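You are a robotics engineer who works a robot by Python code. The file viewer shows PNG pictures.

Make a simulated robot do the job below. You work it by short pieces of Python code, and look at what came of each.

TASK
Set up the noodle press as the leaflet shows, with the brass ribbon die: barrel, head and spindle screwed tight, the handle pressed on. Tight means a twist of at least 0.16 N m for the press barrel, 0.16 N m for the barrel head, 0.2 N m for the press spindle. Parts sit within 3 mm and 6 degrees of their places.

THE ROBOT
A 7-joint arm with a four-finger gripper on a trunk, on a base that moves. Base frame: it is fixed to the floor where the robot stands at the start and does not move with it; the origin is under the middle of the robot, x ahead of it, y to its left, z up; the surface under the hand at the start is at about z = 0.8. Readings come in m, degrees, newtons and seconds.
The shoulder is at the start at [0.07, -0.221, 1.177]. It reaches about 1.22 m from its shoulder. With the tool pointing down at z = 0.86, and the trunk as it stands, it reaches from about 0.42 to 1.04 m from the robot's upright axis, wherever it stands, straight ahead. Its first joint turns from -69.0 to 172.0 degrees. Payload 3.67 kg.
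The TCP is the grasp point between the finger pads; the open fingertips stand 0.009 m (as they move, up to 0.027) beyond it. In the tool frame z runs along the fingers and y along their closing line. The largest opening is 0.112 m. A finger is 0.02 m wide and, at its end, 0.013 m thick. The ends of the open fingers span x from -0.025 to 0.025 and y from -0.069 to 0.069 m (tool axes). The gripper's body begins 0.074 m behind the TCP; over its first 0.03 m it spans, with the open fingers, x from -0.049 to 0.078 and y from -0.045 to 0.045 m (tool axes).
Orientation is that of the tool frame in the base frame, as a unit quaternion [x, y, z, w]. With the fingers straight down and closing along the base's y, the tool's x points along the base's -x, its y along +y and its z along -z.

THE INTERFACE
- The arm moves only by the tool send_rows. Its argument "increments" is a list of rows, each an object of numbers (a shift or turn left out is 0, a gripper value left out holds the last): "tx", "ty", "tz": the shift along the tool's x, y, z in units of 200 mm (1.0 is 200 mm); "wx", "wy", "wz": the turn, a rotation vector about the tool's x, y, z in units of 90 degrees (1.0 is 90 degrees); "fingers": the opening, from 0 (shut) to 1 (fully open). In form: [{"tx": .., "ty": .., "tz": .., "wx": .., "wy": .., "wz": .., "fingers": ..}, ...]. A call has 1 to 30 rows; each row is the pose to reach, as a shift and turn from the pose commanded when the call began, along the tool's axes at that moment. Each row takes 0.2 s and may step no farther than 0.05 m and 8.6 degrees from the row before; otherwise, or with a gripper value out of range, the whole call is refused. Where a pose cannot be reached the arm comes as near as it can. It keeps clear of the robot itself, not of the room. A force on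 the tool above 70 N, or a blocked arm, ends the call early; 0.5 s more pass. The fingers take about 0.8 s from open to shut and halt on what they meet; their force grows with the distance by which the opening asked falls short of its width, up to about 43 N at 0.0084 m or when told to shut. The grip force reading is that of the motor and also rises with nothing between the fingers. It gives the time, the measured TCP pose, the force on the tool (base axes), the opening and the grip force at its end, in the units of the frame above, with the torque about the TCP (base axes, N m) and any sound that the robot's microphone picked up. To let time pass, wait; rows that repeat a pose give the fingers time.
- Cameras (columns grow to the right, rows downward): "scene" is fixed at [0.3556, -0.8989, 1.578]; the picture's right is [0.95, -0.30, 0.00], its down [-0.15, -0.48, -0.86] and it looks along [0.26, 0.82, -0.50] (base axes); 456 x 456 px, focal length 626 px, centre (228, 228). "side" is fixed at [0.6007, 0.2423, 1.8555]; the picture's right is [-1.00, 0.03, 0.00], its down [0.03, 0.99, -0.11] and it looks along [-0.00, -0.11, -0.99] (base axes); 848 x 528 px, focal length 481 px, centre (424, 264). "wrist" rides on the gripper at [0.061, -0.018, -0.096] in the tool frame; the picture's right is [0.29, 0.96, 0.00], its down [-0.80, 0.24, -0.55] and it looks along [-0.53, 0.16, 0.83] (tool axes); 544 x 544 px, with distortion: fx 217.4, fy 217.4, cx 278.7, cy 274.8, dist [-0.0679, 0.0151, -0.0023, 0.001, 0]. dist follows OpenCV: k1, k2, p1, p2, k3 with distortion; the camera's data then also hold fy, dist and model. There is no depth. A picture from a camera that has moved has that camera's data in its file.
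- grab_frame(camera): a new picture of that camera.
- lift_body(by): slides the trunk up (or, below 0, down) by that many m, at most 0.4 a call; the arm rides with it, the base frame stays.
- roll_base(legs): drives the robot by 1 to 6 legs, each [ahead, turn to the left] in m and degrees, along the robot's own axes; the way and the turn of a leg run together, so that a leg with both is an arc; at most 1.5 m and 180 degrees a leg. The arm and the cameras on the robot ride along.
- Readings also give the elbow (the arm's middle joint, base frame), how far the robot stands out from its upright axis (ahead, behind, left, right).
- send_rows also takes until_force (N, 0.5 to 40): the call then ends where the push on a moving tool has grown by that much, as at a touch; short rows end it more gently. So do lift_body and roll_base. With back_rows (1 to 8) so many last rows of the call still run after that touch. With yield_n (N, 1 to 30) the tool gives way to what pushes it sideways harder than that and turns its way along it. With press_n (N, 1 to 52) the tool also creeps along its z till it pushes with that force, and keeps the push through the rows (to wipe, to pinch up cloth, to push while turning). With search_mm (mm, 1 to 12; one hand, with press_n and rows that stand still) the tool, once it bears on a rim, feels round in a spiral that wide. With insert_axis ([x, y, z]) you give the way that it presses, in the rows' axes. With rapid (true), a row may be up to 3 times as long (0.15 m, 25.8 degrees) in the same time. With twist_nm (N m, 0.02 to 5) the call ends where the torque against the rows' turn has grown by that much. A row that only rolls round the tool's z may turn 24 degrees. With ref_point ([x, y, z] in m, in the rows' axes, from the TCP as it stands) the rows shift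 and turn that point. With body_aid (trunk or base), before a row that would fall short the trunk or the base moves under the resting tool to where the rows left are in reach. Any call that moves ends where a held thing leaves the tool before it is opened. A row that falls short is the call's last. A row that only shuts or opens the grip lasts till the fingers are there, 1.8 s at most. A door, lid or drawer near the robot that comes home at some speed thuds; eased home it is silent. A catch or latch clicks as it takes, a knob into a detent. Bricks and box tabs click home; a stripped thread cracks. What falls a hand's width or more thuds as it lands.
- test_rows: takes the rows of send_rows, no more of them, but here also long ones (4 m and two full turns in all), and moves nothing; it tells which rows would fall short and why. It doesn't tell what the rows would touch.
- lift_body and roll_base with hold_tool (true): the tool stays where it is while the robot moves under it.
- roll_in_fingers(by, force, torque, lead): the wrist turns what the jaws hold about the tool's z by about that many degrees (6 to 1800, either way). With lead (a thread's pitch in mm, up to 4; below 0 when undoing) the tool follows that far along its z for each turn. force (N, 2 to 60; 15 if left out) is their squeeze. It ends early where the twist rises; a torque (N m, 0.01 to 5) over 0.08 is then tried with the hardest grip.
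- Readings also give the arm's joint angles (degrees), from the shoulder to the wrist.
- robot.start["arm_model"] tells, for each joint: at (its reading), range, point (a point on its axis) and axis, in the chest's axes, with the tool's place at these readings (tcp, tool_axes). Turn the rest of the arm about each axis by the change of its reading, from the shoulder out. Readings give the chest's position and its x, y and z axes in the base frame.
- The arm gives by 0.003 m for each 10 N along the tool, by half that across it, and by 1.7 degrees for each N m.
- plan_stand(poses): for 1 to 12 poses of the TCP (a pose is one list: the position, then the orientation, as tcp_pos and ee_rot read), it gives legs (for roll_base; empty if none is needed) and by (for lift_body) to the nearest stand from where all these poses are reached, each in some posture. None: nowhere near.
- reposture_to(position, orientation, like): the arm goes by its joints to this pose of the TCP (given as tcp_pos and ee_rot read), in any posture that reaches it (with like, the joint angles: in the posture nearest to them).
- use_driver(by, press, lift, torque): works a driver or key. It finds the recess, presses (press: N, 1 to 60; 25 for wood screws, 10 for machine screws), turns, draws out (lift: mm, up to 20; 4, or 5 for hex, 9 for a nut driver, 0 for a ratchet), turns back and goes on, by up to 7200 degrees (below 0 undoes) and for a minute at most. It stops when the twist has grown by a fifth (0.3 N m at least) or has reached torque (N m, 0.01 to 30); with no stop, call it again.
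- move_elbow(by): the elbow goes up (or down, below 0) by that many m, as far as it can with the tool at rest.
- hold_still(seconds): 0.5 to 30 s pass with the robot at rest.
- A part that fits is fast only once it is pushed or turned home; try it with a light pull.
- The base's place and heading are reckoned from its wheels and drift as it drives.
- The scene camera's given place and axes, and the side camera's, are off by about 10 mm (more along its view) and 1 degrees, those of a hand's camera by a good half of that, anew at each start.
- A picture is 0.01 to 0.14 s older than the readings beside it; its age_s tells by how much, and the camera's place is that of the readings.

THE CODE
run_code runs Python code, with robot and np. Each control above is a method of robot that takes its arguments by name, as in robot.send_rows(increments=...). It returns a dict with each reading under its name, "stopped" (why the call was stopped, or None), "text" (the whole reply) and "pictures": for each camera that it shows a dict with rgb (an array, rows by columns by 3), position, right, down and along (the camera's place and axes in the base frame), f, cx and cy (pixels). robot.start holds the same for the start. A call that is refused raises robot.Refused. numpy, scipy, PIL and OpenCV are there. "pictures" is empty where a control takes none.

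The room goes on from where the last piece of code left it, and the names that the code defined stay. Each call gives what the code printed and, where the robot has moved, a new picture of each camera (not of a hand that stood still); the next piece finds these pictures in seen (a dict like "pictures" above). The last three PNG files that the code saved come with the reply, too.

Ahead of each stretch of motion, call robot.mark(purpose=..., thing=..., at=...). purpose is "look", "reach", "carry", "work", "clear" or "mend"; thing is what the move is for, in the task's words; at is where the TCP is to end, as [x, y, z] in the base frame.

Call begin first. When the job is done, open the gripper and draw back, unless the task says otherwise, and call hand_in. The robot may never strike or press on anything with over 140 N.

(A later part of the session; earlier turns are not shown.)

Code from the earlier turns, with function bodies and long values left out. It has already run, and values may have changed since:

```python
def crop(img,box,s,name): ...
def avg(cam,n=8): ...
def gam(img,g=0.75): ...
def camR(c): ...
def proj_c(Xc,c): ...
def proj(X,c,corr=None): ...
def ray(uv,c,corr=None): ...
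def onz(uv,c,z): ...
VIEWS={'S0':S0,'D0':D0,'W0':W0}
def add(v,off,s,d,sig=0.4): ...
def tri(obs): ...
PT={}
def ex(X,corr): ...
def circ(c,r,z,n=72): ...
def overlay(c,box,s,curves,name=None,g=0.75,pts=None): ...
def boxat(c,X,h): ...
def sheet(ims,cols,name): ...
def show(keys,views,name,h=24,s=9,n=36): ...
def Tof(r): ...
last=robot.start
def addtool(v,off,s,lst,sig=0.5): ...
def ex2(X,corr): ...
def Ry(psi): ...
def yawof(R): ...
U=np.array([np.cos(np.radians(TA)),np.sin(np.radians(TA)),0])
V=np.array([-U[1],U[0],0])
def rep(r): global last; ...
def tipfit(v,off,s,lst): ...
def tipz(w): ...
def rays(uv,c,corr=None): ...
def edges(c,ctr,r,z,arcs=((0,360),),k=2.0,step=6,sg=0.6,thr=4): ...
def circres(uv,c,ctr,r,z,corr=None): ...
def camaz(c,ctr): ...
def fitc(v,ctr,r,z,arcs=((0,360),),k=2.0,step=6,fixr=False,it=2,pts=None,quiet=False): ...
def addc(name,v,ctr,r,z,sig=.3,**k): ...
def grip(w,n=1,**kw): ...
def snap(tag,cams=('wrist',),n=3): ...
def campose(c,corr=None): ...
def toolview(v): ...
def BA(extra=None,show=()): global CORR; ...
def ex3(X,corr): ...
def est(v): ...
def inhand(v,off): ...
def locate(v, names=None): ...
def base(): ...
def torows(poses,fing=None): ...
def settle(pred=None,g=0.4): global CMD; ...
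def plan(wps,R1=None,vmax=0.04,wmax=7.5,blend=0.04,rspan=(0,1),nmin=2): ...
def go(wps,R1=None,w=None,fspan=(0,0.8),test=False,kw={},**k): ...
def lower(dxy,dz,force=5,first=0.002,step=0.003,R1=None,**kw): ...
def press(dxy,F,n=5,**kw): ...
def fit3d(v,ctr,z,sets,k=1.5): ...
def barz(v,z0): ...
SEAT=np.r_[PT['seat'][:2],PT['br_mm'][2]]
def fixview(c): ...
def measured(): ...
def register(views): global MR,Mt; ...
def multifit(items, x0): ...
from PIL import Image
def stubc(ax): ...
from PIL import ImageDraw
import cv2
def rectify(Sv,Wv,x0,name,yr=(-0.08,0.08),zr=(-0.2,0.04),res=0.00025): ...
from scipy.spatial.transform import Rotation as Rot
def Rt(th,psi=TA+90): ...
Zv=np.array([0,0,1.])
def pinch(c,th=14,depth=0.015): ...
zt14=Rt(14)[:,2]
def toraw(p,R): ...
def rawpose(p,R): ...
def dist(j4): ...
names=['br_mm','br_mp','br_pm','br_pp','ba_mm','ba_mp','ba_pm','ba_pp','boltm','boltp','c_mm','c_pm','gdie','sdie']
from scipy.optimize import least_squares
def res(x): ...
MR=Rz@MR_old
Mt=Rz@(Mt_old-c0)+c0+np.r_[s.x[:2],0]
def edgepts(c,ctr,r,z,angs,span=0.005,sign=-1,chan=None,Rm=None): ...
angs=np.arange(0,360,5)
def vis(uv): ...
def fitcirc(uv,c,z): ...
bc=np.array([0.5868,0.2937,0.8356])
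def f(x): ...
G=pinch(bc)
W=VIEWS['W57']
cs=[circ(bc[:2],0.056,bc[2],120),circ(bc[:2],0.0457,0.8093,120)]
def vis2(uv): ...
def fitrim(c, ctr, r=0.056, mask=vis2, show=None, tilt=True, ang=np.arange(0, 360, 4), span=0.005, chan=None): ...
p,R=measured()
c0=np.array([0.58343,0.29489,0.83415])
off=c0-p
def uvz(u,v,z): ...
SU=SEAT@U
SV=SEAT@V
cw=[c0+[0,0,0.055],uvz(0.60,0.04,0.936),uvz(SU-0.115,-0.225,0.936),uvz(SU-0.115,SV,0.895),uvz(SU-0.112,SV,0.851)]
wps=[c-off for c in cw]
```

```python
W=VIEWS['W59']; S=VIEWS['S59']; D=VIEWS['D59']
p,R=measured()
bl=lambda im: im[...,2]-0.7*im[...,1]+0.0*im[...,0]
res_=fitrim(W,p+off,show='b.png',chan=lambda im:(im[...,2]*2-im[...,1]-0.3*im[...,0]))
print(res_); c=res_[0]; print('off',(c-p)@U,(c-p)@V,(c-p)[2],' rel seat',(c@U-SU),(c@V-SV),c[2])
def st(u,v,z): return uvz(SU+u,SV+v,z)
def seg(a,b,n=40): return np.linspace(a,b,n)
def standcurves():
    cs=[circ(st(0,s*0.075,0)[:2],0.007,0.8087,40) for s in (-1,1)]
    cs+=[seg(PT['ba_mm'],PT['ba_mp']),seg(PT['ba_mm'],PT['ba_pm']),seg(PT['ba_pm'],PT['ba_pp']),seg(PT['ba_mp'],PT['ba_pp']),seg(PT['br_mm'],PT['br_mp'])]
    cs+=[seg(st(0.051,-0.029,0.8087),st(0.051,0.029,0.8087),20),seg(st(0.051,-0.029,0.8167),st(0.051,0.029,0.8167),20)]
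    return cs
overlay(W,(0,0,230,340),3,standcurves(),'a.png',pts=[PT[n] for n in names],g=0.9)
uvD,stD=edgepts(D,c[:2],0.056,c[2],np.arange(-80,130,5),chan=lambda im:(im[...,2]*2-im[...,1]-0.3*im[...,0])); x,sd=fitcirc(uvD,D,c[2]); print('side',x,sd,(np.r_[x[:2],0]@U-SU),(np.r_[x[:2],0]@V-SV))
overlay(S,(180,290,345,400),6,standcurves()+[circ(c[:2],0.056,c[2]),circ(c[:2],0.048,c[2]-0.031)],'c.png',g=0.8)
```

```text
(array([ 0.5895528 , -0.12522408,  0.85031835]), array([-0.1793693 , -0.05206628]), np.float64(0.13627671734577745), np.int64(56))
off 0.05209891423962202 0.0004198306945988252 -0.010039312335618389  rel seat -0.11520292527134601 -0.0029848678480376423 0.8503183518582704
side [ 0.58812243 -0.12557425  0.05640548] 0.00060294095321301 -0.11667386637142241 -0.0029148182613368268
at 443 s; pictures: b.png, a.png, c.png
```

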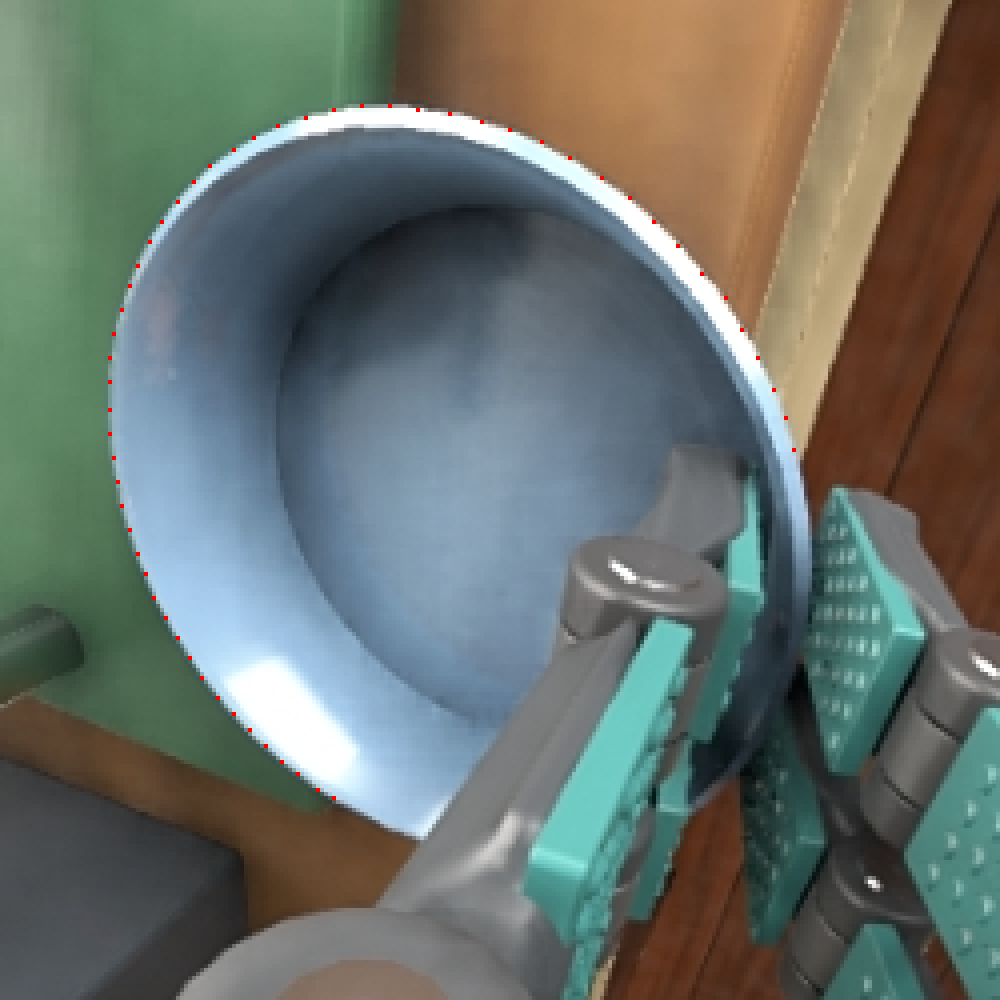

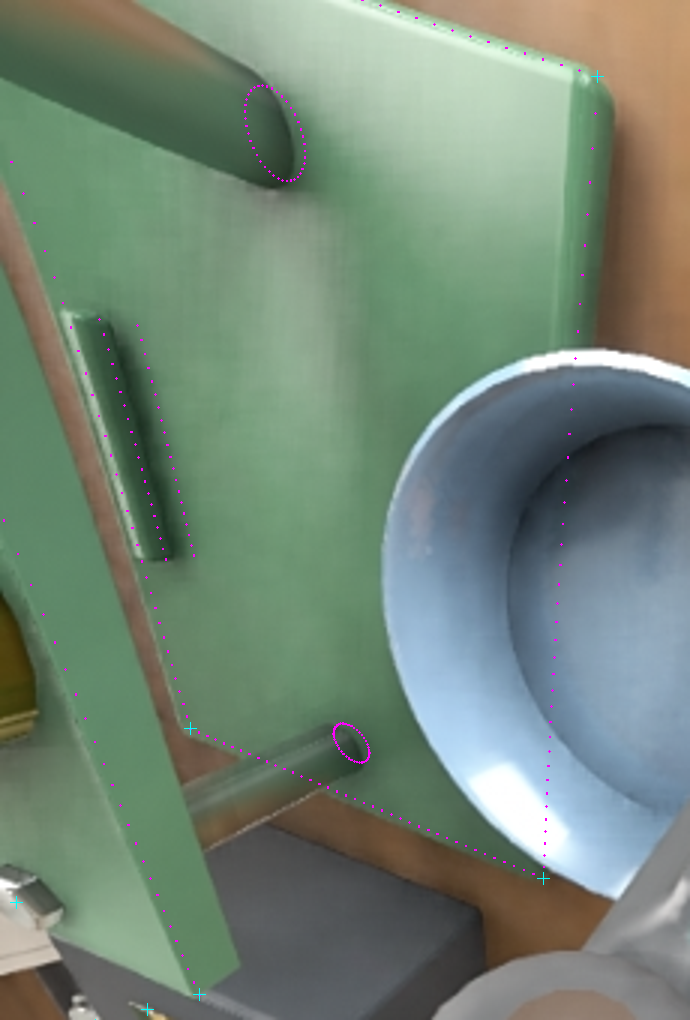

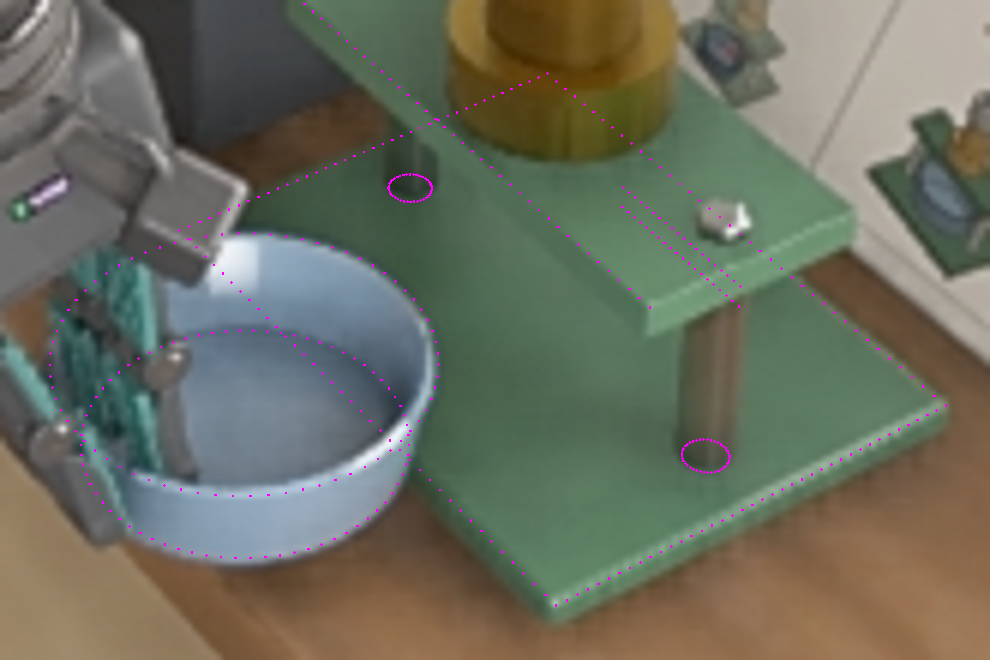

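```python
crop(W['rgb'],(0,0,130,280),6,'a.png')
near=np.array([(255,72),(275,95),(290,130),(297,160),(292,182),(277,188)])/3
far=np.array([(335,722),(350,727),(363,745),(364,762),(357,771)])/3
for z in (0.8087,0.810,0.812,0.814):
    o=[]
    for arr in (near,far):
        P=np.array([np.ravel(onz(u,W,z)) for u in arr]); Q=np.stack([P@U-SU,P@V-SV],1)
        s=least_squares(lambda x:np.linalg.norm(Q-x[:2],axis=1)-0.0085,Q.mean(0)+[0.005,0]); o.append(np.round(s.x*1e3,1))
    P=np.array([np.ravel(onz(u,W,z)) for u in np.array([(110,322),(142,440),(175,553)])/3])
    print(z,o,'bar',np.round((P@U-SU)*1e3,1),np.round((P@V-SV)*1e3,1))
# bar in the earlier view from above
W3=VIEWS['W54']
overlay(W3,(220,80,330,230),7,standcurves(),'b.png',g=0.9)
```

```text
0.8087 [array([  3.8, -74.5]), array([ 3. , 77.1])] bar [59.9 60.1 58.6] [-27.4  -0.2  30.6]
0.81 [array([  2.4, -74.4]), array([ 1.6, 76. ])] bar [58.  58.2 56.7] [-27.7  -0.7  29.8]
0.812 [array([  0.3, -74.3]), array([-0.5, 74.2])] bar [55.  55.2 53.7] [-28.2  -1.6  28.6]
0.814 [array([ -1.8, -74.1]), array([-2.6, 72.4])] bar [52.  52.2 50.7] [-28.6  -2.4  27.4]
at 443 s; pictures: a.png, b.png
```

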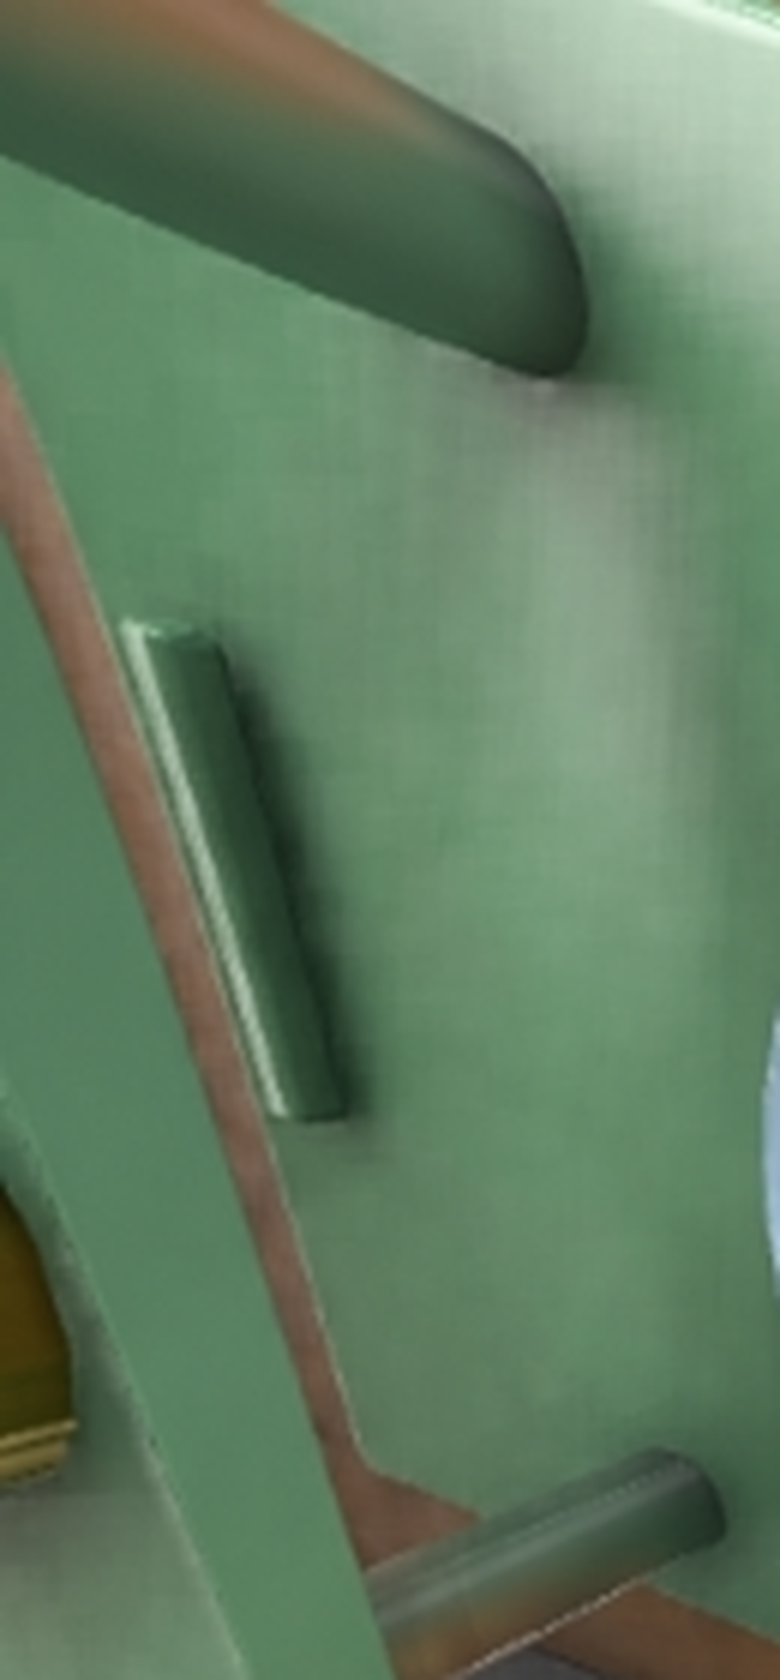

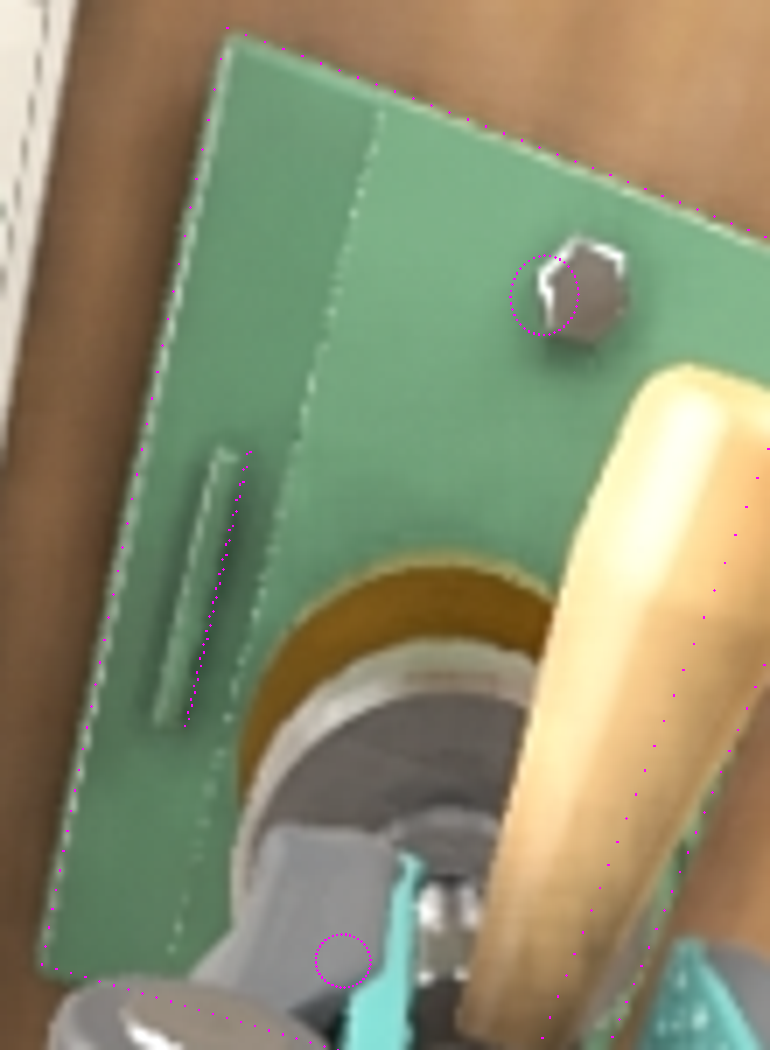

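```python
off=c-p
ZP=0.8118; HB=0.031
tgt=st(-0.017,0,ZP+HB+0.0035)
r=go([st(-0.06,-0.0005,ZP+HB+0.007)-off,tgt-off],Rt(14),blend=0.02,vmax=0.08)
snap(60,cams=('wrist','scene','side'))
W=VIEWS['W60']; S=VIEWS['S60']; D=VIEWS['D60']
p,R=measured()
chb=lambda im:(im[...,2]*2-im[...,1]-0.3*im[...,0])
def standcurves():
    cs=[circ(st(0,s*0.0745,0)[:2],0.0085,ZP,40) for s in (-1,1)]
    cs+=[seg(PT['ba_mm'],PT['ba_mp']),seg(PT['ba_mm'],PT['ba_pm']),seg(PT['ba_pm'],PT['ba_pp']),seg(PT['ba_mp'],PT['ba_pp']),seg(PT['br_mm'],PT['br_mp'])]
    return cs
c=p+off; print('rel seat',(c@U-SU),(c@V-SV),c[2])
overlay(W,(0,0,330,340),3,standcurves()+[circ(c[:2],0.056,c[2])],'a.png',pts=[PT[n] for n in names],g=0.9)
overlay(S,(180,260,345,400),6,standcurves()+[circ(c[:2],0.056,c[2]),circ(c[:2],0.048,c[2]-0.031)],'c.png',g=0.8)
```

```text
t 443.6 tcp [0.6321, -0.1134, 0.8556] yaw 105.7 tilt [13.41  3.95] F [0.5, 0.5, -0.8] T [-0.04, 0.08, -0.06] w 0.0118 gf 28.4 stopped None J [135.0, 25.1, 8.0, 118.1, -86.4, -19.8, -19.7]
  | joints allow a turn about the tool's z of: [340.0, -150.0]
  track err mm [-1.3 -0.2 -0.4] deg [ 0.19 -0.26  0.15]
cam-derived tcp [ 0.6317 -0.1099  0.8559] minus read [-0.6  0.1  0.3]
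rel seat -0.018302771136864515 0.00016135557244700838 0.8459069025357571
at 444 s; pictures: scene, wrist, side, a.png, c.png
```

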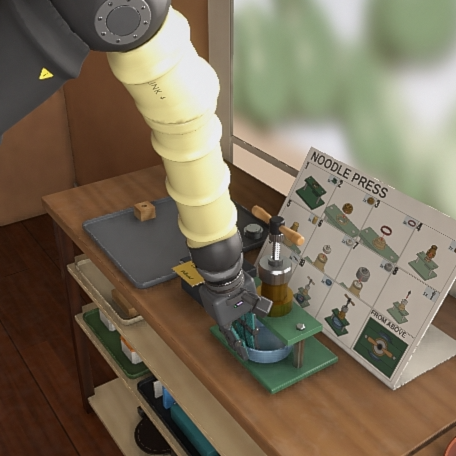

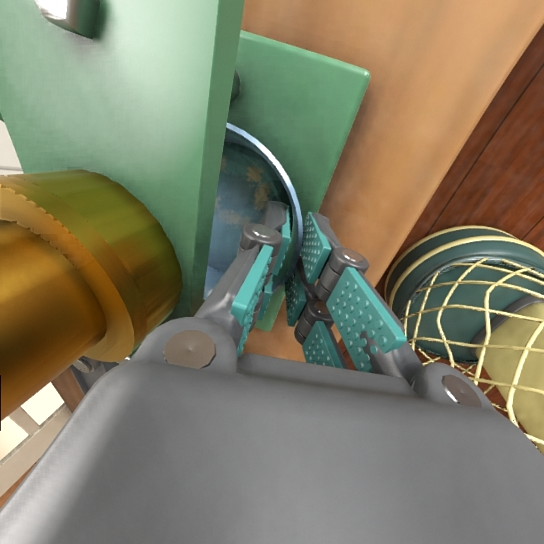

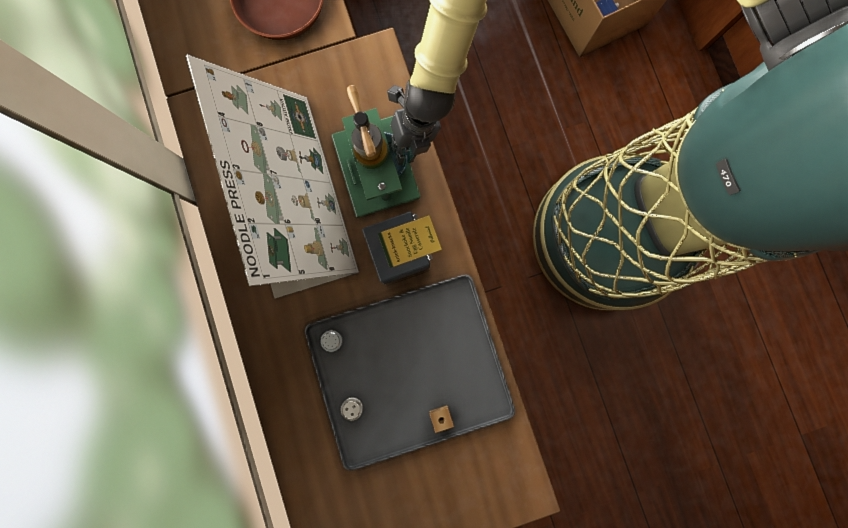

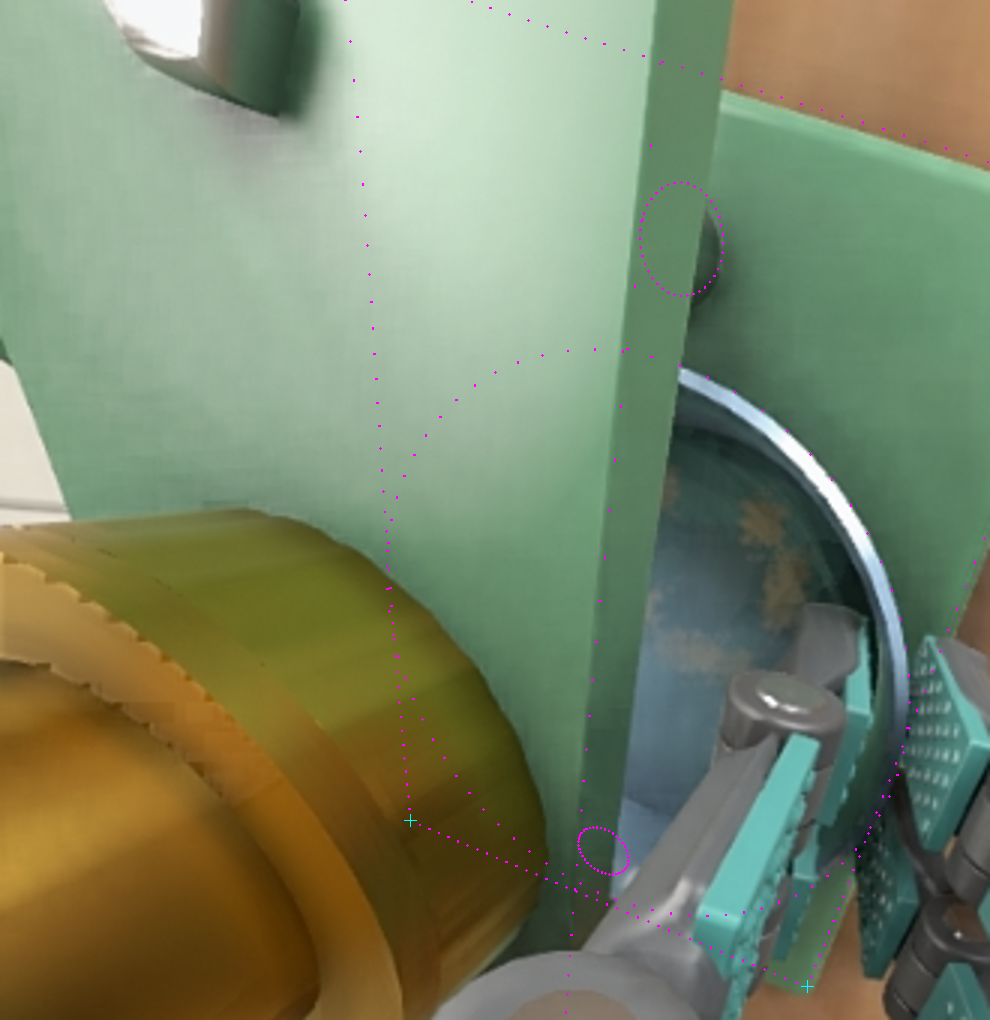

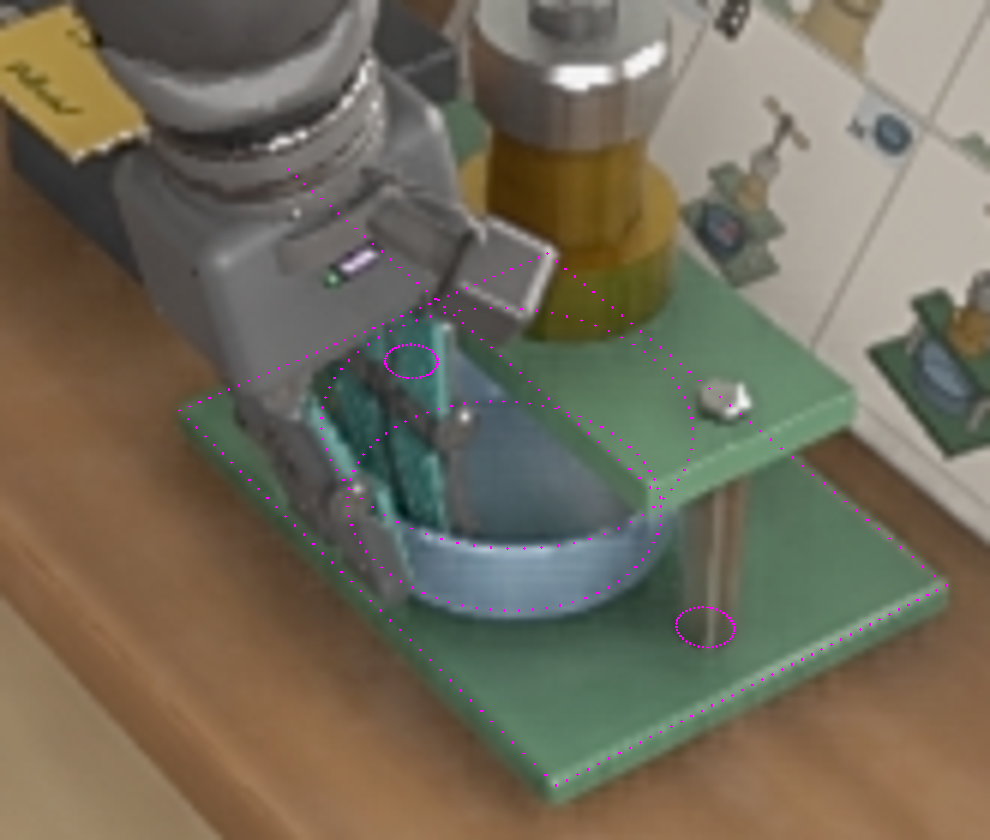

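```python
def standmodel():
    M={}
    M['skirt']=circ(SEAT[:2],0.034,0.8944,720)
    M['postm']=circ(st(0,-0.0745,0)[:2],0.0085,ZP,360)
    M['postp']=circ(st(0,0.0745,0)[:2],0.0085,ZP,360)
    M['brtop']=seg(PT['br_mm'],PT['br_mp'],400)
    return M
overlay(W,(200,20,390,130),5,standcurves(),'a.png',pts=[PT[n] for n in names],g=0.8)
overlay(W,(0,150,230,370),4,[circ(SEAT[:2],0.034,0.8944,180),circ(SEAT[:2],0.034,0.9215,180),seg(PT['br_mm'],PT['br_mp'])],'b.png',g=0.7)
overlay(W,(235,280,305,345),12,standcurves(),'c.png',pts=[PT[n] for n in names],g=0.8)
```

```text
at 444 s; pictures: a.png, b.png, c.png
```

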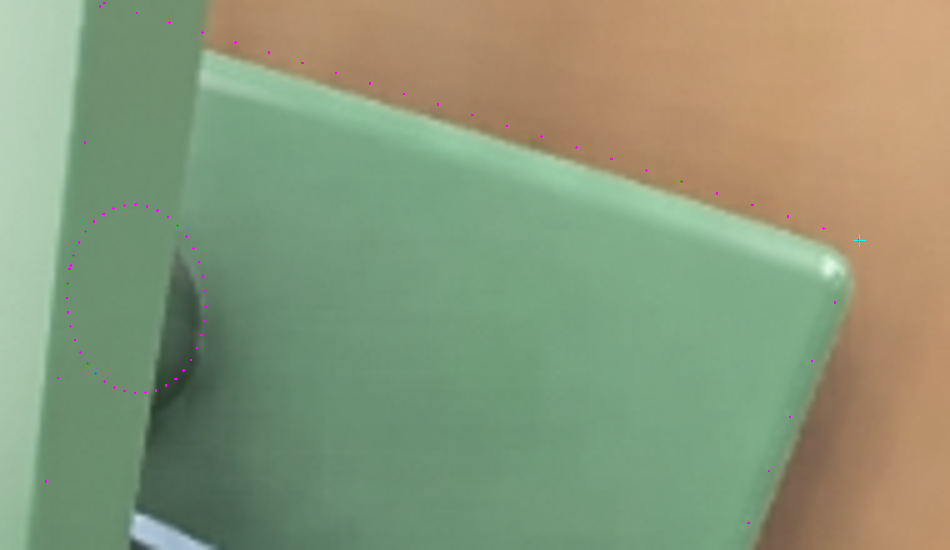

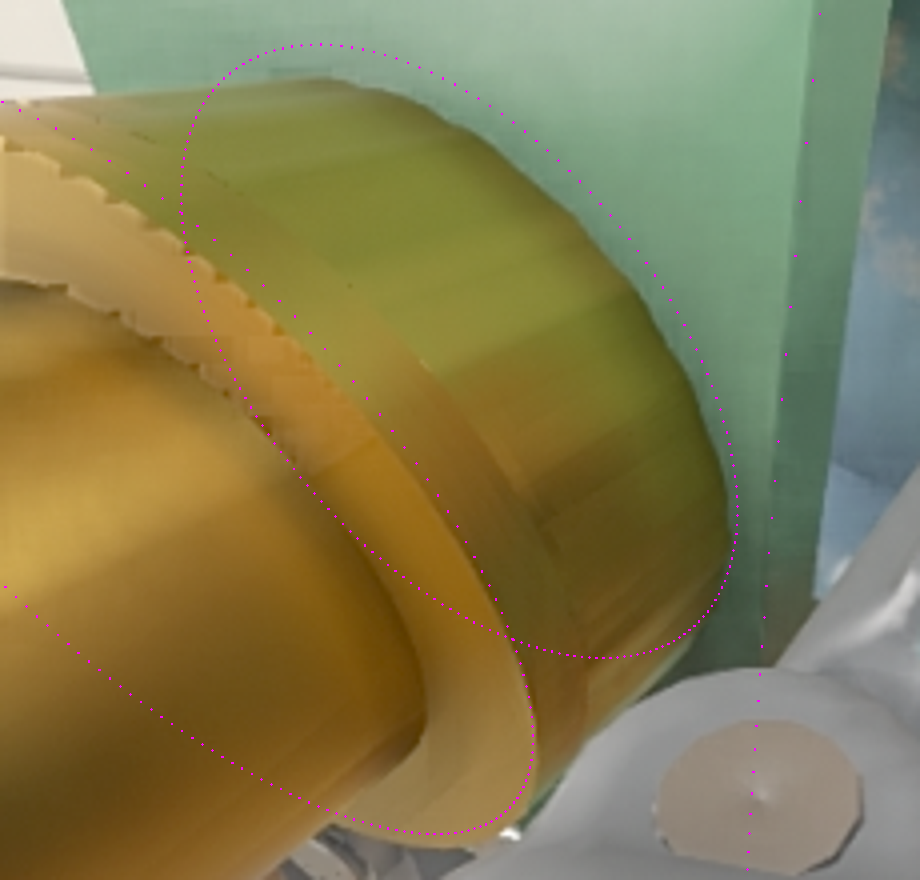

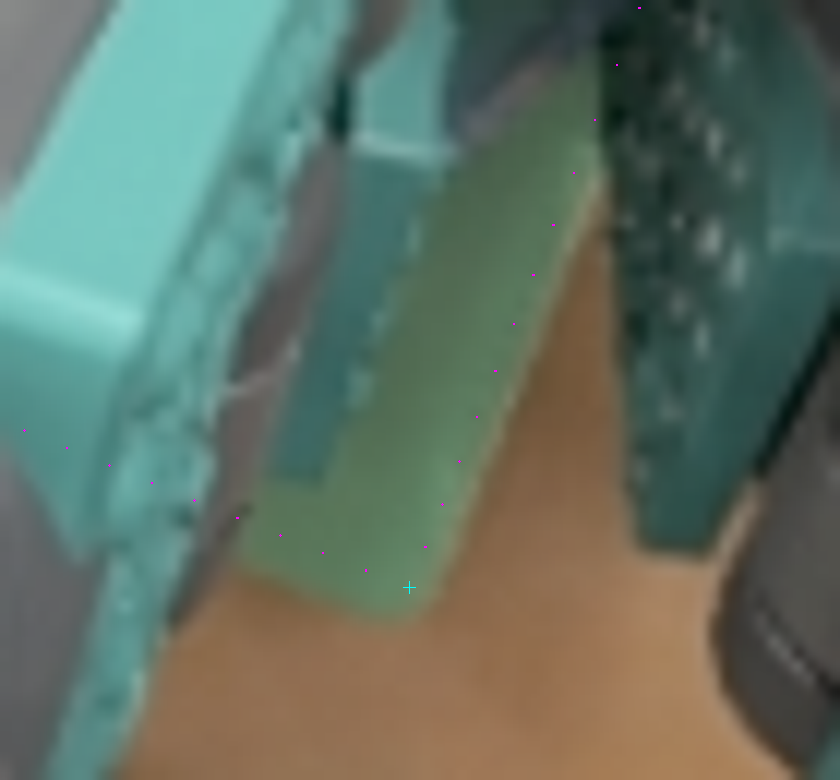

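```python
def P_(lst,s,o): return np.array(lst,float)/s+np.array(o)
feat={
 'pm':P_([(205,50),(400,110),(600,173),(820,240)],5,(200,20)),
 'pp':P_([(250,573),(370,615)],12,(235,280)),
 'pf':np.r_[P_([(848,292),(755,545)],5,(200,20)),P_([(600,200),(440,585)],12,(235,280))],
 'post':P_([(178,248),(196,290),(200,340),(190,378),(155,412)],5,(200,20)),
 'sk':P_([(330,78),(400,98),(470,133),(570,210),(640,295),(700,410),(728,520)],4,(0,150)),
 'skt':P_([(0,140),(100,185),(190,250),(280,335),(380,437),(470,560),(525,670),(537,760),(520,825),(440,848)],4,(0,150)),
 'br':P_([(812,10),(790,290),(765,580)],4,(0,150))}
def fit60(W,feat,verbose=True):
    def uvof(k,z,x):
        P=np.array([np.ravel(onz(u,W,z-x[2])) for u in feat[k]]); return np.stack([P@U-SU+x[0],P@V-SV+x[1]],1)
    def res(x):
        r=[]
        if 'pm' in feat: r+=list(uvof('pm',0.809,x)[:,1]+0.0987+x[3])
        if 'pp' in feat: r+=list(uvof('pp',0.8105,x)[:,1]-0.0987-x[3]+0.001)
        if 'pf' in feat: r+=list(uvof('pf',0.809,x)[:,0]+0.0735+x[3])
        if 'post' in feat: r+=list(np.linalg.norm(uvof('post',ZP,x)-[0,-0.075],axis=1)-0.0085)
        if 'sk' in feat: r+=list(np.linalg.norm(uvof('sk',0.895,x),axis=1)-0.034-x[4])
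        if 'skt' in feat: r+=list(np.linalg.norm(uvof('skt',0.9215+x[5],x),axis=1)-0.034-x[4])
        if 'br' in feat: r+=list(uvof('br',0.8944,x)[:,0]+0.038)
        return np.r_[np.array(r)/0.0004,x[2]/0.0015,x[3]/0.001,x[4]/0.0007,x[5]/0.001]
    s=least_squares(res,np.zeros(6),x_scale=1e-3)
    if verbose: print('hand offset du,dv,dz, plate, skirt r, skirt z',np.round(s.x*1e3,2),'res',np.round(s.fun*0.4,1))
    return s.x
x60=fit60(W,feat)
fit60(W,{k:feat[k] for k in('pm','pp','pf','post')})
fit60(W,{k:feat[k] for k in('sk','skt','br')})
print(np.round((base()[0]-measured()[0])*1e3,1))
```

```text
hand offset du,dv,dz, plate, skirt r, skirt z [ 0.25 -2.57 -0.66  1.09 -0.06 -0.71] res [ 0.2  0.2  0.2 -0.2  0.1 -0.6  0.6 -0.1 -0.9 -0.6  0.3 -0.1 -0.1  0.1  0.2  0.1 -0.1 -0.1  0.3  0.1 -0.2 -0.2 -0.1  0.2 -0.  -0.6 -0.   0.3  0.4 -0.2  0.3
 -0.2  0.7  0.2  0.3 -0.2  0.4 -0.  -0.3]
hand offset du,dv,dz, plate, skirt r, skirt z [ 0.41 -2.58 -0.53  1.07  0.    0.  ] res [ 0.1  0.1  0.1 -0.3  0.3 -0.4  0.7  0.  -0.7 -0.5  0.2 -0.3 -0.3 -0.1  0.1 -0.1  0.4  0.   0. ]
hand offset du,dv,dz, plate, skirt r, skirt z [-0.53 -3.26  0.01 -0.    0.3  -0.43] res [ 0.2 -0.1 -0.   0.3  0.2 -0.2 -0.2 -0.1  0.2 -0.  -0.6 -0.1  0.2  0.4 -0.2  0.3 -0.1  0.3 -0.2 -0.1  0.  -0.   0.2 -0.2]
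[0.8 0.1 0.2]
at 444 s; pictures: none, as the robot has not moved
```

```python
p0,R0=base()
ps=[(p0+0.0020*V+np.array([0,0,-0.0005]),R0),(p0+0.0020*V+np.array([0,0,-0.002]),R0)]+[(p0+0.0020*V+np.array([0,0,-z]),R0) for z in (0.0035,0.005,0.0065)]
r=robot.send_rows(increments=torows(ps),until_force=2.5)
rep(r); settle()
snap(61,cams=('wrist','scene','side'))
W=VIEWS['W61']; p,R=measured(); c=p+off; print('rel seat (map)',(c@U-SU),(c@V-SV),c[2])
from scipy.ndimage import gaussian_filter
def track(W0,W1,feat,x0,zs={'pm':0.809,'pp':0.8105,'pf':0.809,'post':ZP,'sk':0.895,'skt':0.921,'br':0.8944}):
    a=cv2.cvtColor(np.asarray(W0['rgb']).astype(np.uint8),cv2.COLOR_RGB2LAB); b=cv2.cvtColor(np.asarray(W1['rgb']).astype(np.uint8),cv2.COLOR_RGB2LAB)
    out={}
    for k,uvs in feat.items():
        o=[]
        for u in uvs:
            P=np.ravel(onz(u,W0,zs[k])); g=proj(P,W1)[0]
            t=cv2.getRectSubPix(a,(13,13),(float(u[0]-0.5),float(u[1]-0.5)),patchType=cv2.CV_32F)
            def f(d): return (cv2.getRectSubPix(b,(13,13),(float(g[0]+d[0]-0.5),float(g[1]+d[1]-0.5)),patchType=cv2.CV_32F)-t)
            best=None
            for dx in np.arange(-7,7.1,0.5):
                for dy in np.arange(-7,7.1,0.5):
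                    e=f((dx,dy)); e=e-e.mean((0,1)); s=(e**2).sum()+2*(dx*dx+dy*dy)
                    if best is None or s<best[0]: best=(s,dx,dy)
            o.append(g+best[1:])
        out[k]=np.array(o)
    return out
f61=track(VIEWS['W60'],W,{k:v for k,v in feat.items() if k!='pp'},x60)
x61=fit60(W,f61)
print('bowl rel seat',(c@U-SU+x61[0])*1e3,(c@V-SV+x61[1])*1e3,c[2]+x61[2])
I=Image.fromarray(np.asarray(W['rgb']).astype(np.uint8)).crop((0,0,400,380)).resize((1200,1140),Image.BICUBIC); d=ImageDraw.Draw(I)
for k in f61:
    for u in f61[k]*3: d.ellipse([u[0]-2,u[1]-2,u[0]+2,u[1]+2],fill=(255,0,0))
for u in proj(circ(c[:2],0.056,c[2],120),W)*3: d.ellipse([u[0]-1,u[1]-1,u[0]+1,u[1]+1],fill=(255,0,255))
I.save('a.png')
```

```text
t 444.8 tcp [0.6336, -0.1117, 0.8536] yaw 105.7 tilt [13.41  3.95] F [0.4, 0.6, -1.3] T [0.01, 0.09, 0.0] w 0.0118 gf 28.3 stopped stopped in row 3: the force on the tool changed by as much as was asked; the commanded pose now lies on the row's line, as far along as the tool got J [134.9, 24.8, 8.1, 118.0, -86.4, -19.8, -19.5]
  | joints allow a turn about the tool's z of: [340.0, -150.0] | stopped in row 3: the force on the tool changed by as much as was asked; the commanded pose now lies on the row's line, as far along as the tool got
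cam-derived tcp [ 0.632  -0.1081  0.8551] minus read [-1.8  0.1  1.5]
rel seat (map) -0.017573083781028842 0.0018386587915872887 0.8450683053804741
hand offset du,dv,dz, plate, skirt r, skirt z [-0.22 -1.72  0.02  1.4  -0.67 -0.35] res [ 0.3  0.4  0.4 -0.   0.3 -0.3 -0.6 -0.8  0.4  0.1  0.2  0.3  0.1  0.5  0.  -0.1  0.2  0.2 -0.1  0.1 -0.2  0.2 -0.1 -0.6 -0.   0.4  0.7 -1.5  1.5 -1.3  0.7
  0.2  0.8  0.   0.6 -0.4 -0.1]
bowl rel seat -17.795639709852253 0.11776847047000852 0.845089699630363
at 445 s; pictures: scene, wrist, side, a.png
```

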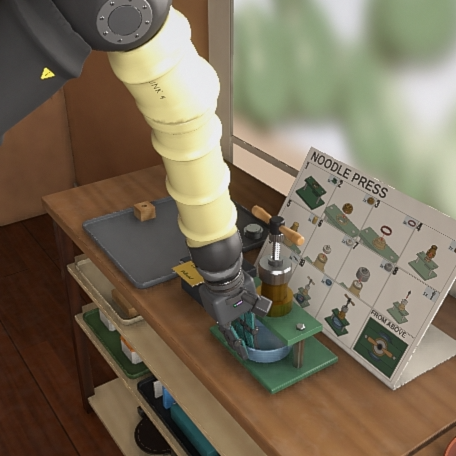

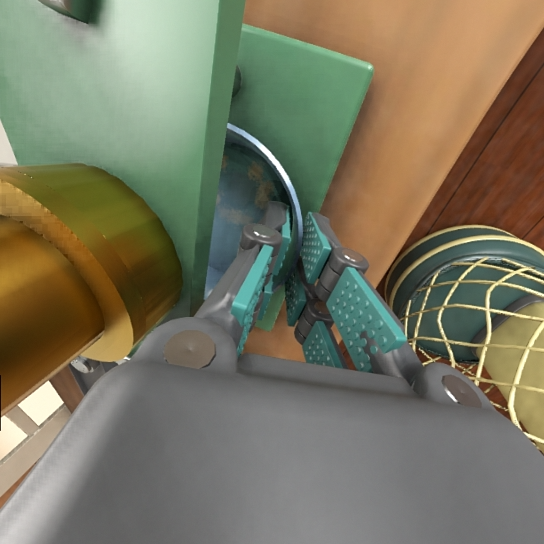

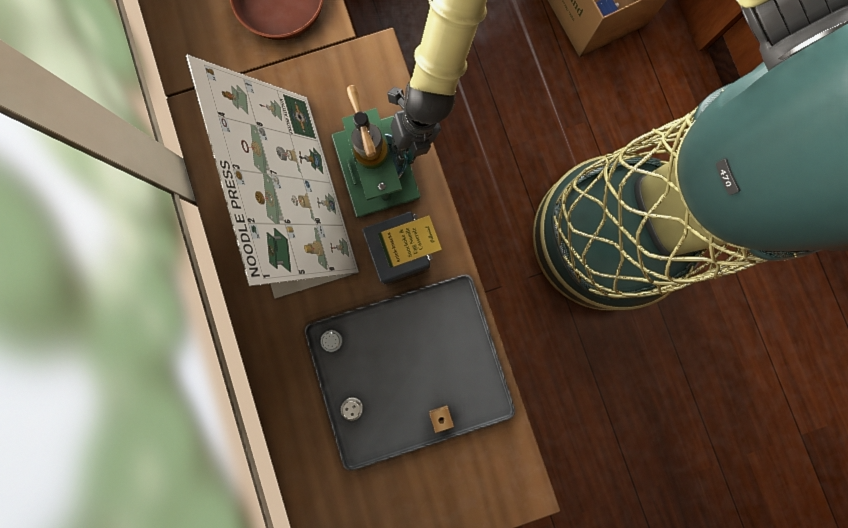

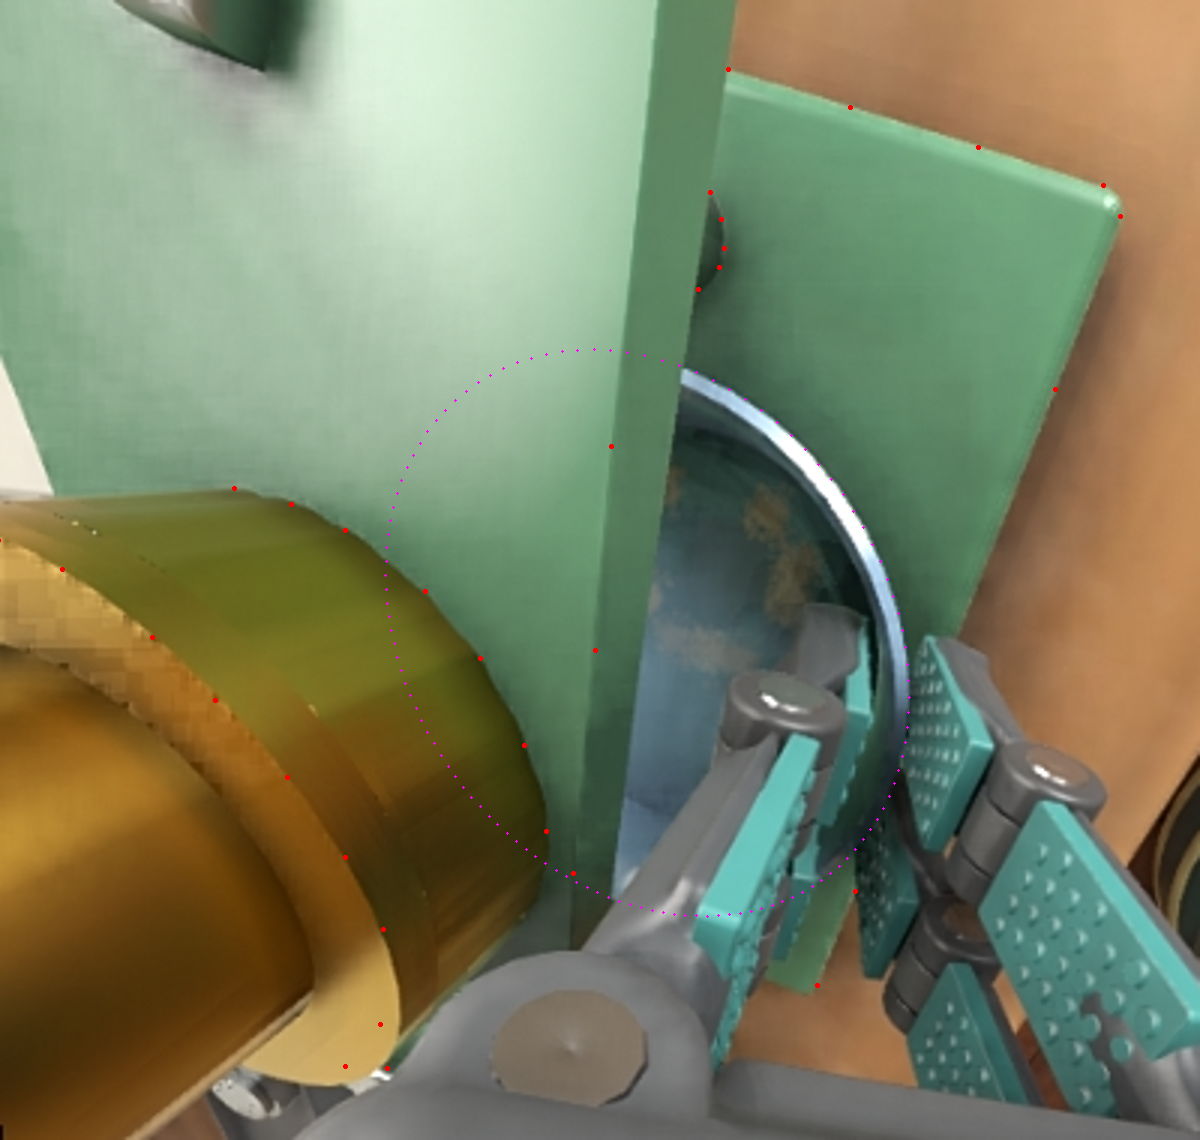

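```python
p0,R0=base(); pm,_=measured()
def an(th): t=np.radians(th); return np.sin(t)*U-np.cos(t)*Zv, np.cos(t)*U+np.sin(t)*Zv
WP=0.020; TZ=0.0262
def tcp_from_tip(tip,th): a,n=an(th); return tip-TZ*a+WP/2*n
p1=p0-np.array([0,0,0.001])
a,n=an(14); tip0=p1+TZ*a-WP/2*n
tip1=tip0+0.0005*U+np.array([0,0,0.005])
print('tip rel',tip0@U-SU,tip0[2],tip1@U-SU,tip1[2])
def Rth(th): return Rot.from_rotvec(-np.radians(th-14)*V).as_matrix()@R0
ps=[(p1,R0),(p1,R0)]; fg=[0.005,WP]
for k in range(1,8):
    f=(1-np.cos(np.pi*k/7))/2; th=14+24*f
    ps.append((tcp_from_tip(tip0+(tip1-tip0)*f,th),Rth(th))); fg.append(WP)
rows=torows(ps)
for r_,w_ in zip(rows,fg): r_['fingers']=w_/0.112
a38,n38=an(38)
more=[(ps[-1][0]+0.02*U,Rth(38)),(ps[-1][0]+0.02*U-0.06*a38,Rth(38)),(ps[-1][0]-0.06*U+0.14*Zv,Rth(20))]
print(robot.test_rows(increments=torows(ps+more))['text'])
print(np.round([[x.get(k,0) for k in('tx','ty','tz','wx','wy','wz','fingers')] for x in rows],4))
print(torows([ps[0]],[0.02]) )
```

```text
tip rel -0.07303660161869951 0.8262666507316646 -0.07253660161869946 0.8312666507316646
every row is in reach
[[ 0.      0.0012  0.0048  0.      0.      0.      0.0446]
 [ 0.      0.0012  0.0048  0.      0.      0.      0.1786]
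 [ 0.      0.0035  0.0027  0.0132  0.     -0.      0.1786]
 [-0.      0.0101 -0.0032  0.0502  0.0001 -0.0001  0.1786]
 [-0.      0.0198 -0.0108  0.1037  0.0001 -0.0002  0.1786]
 [-0.0001  0.0308 -0.0181  0.163   0.0002 -0.0003  0.1786]
 [-0.0001  0.0408 -0.0237  0.2165  0.0003 -0.0004  0.1786]
 [-0.0001  0.0478 -0.0269  0.2535  0.0004 -0.0005  0.1786]
 [-0.0001  0.0503 -0.028   0.2667  0.0004 -0.0005  0.1786]]
[{'tx': 7.514805169592854e-06, 'ty': 0.0012250325944323226, 'tz': 0.0048476013316156395, 'wx': 0.0, 'wy': 0.0, 'wz': 0.0, 'fingers': 0.02}]
at 445 s; pictures: scene, wrist, side
```

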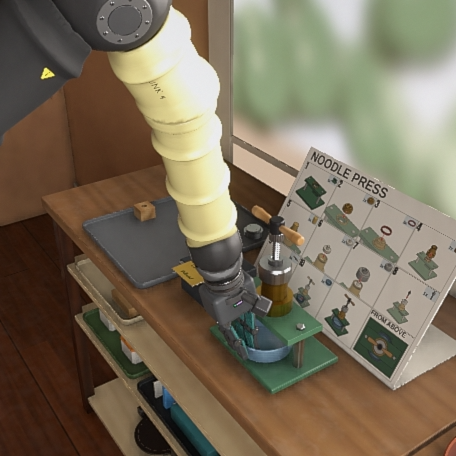

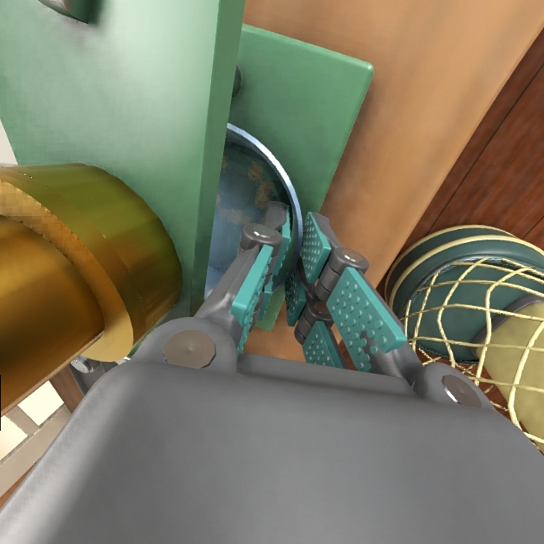

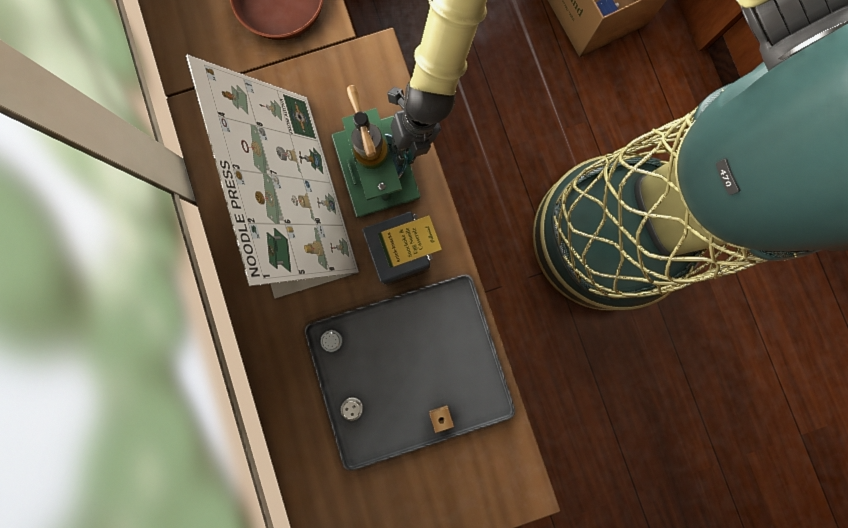

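```python
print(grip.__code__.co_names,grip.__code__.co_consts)
ps=[(p1,R0),(p1,R0)]
for k in range(1,10):
    f=(1-np.cos(np.pi*k/9))/2; th=14+24*f
    ps.append((tcp_from_tip(tip0+(tip1-tip0)*f,th),Rth(th)))
rows=torows(ps)
for r_ in rows[1:]: r_['fingers']=WP/0.112
rows[0].pop('fingers',None)
robot.mark(purpose="work", thing="bowl", at=[float(x) for x in MR.T@(ps[-1][0]+0.02*U-Mt)])
r=robot.send_rows(increments=rows,until_force=8)
rep(r); settle()
snap(62,cams=('wrist','scene','side'))
W=VIEWS['W62']; S=VIEWS['S62']; p,R=measured(); print('track',np.round([(p-ps[-1][0])@U*1e3,(p-ps[-1][0])@V*1e3,(p-ps[-1][0])[2]*1e3],1))
cb=st(-0.0178,0.0001,0.844)
overlay(W,(0,0,400,380),3,standcurves()+[circ(cb[:2],0.056,cb[2],120),circ(SEAT[:2],0.034,0.8944,180)],'a.png',pts=[PT[n] for n in names],g=0.9)
overlay(S,(180,260,345,400),6,standcurves()+[circ(cb[:2],0.056,cb[2]),circ(cb[:2],0.048,cb[2]-0.031)],'c.png',g=0.8)
```

```text
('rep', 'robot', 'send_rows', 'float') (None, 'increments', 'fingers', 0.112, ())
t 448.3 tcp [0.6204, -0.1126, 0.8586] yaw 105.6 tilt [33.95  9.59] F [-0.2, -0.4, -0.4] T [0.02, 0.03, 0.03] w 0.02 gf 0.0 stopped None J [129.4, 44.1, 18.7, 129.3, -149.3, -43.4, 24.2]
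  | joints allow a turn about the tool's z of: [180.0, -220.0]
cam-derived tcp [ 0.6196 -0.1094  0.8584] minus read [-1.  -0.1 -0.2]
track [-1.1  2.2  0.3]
at 448 s; pictures: scene, wrist, side, a.png, c.png
```

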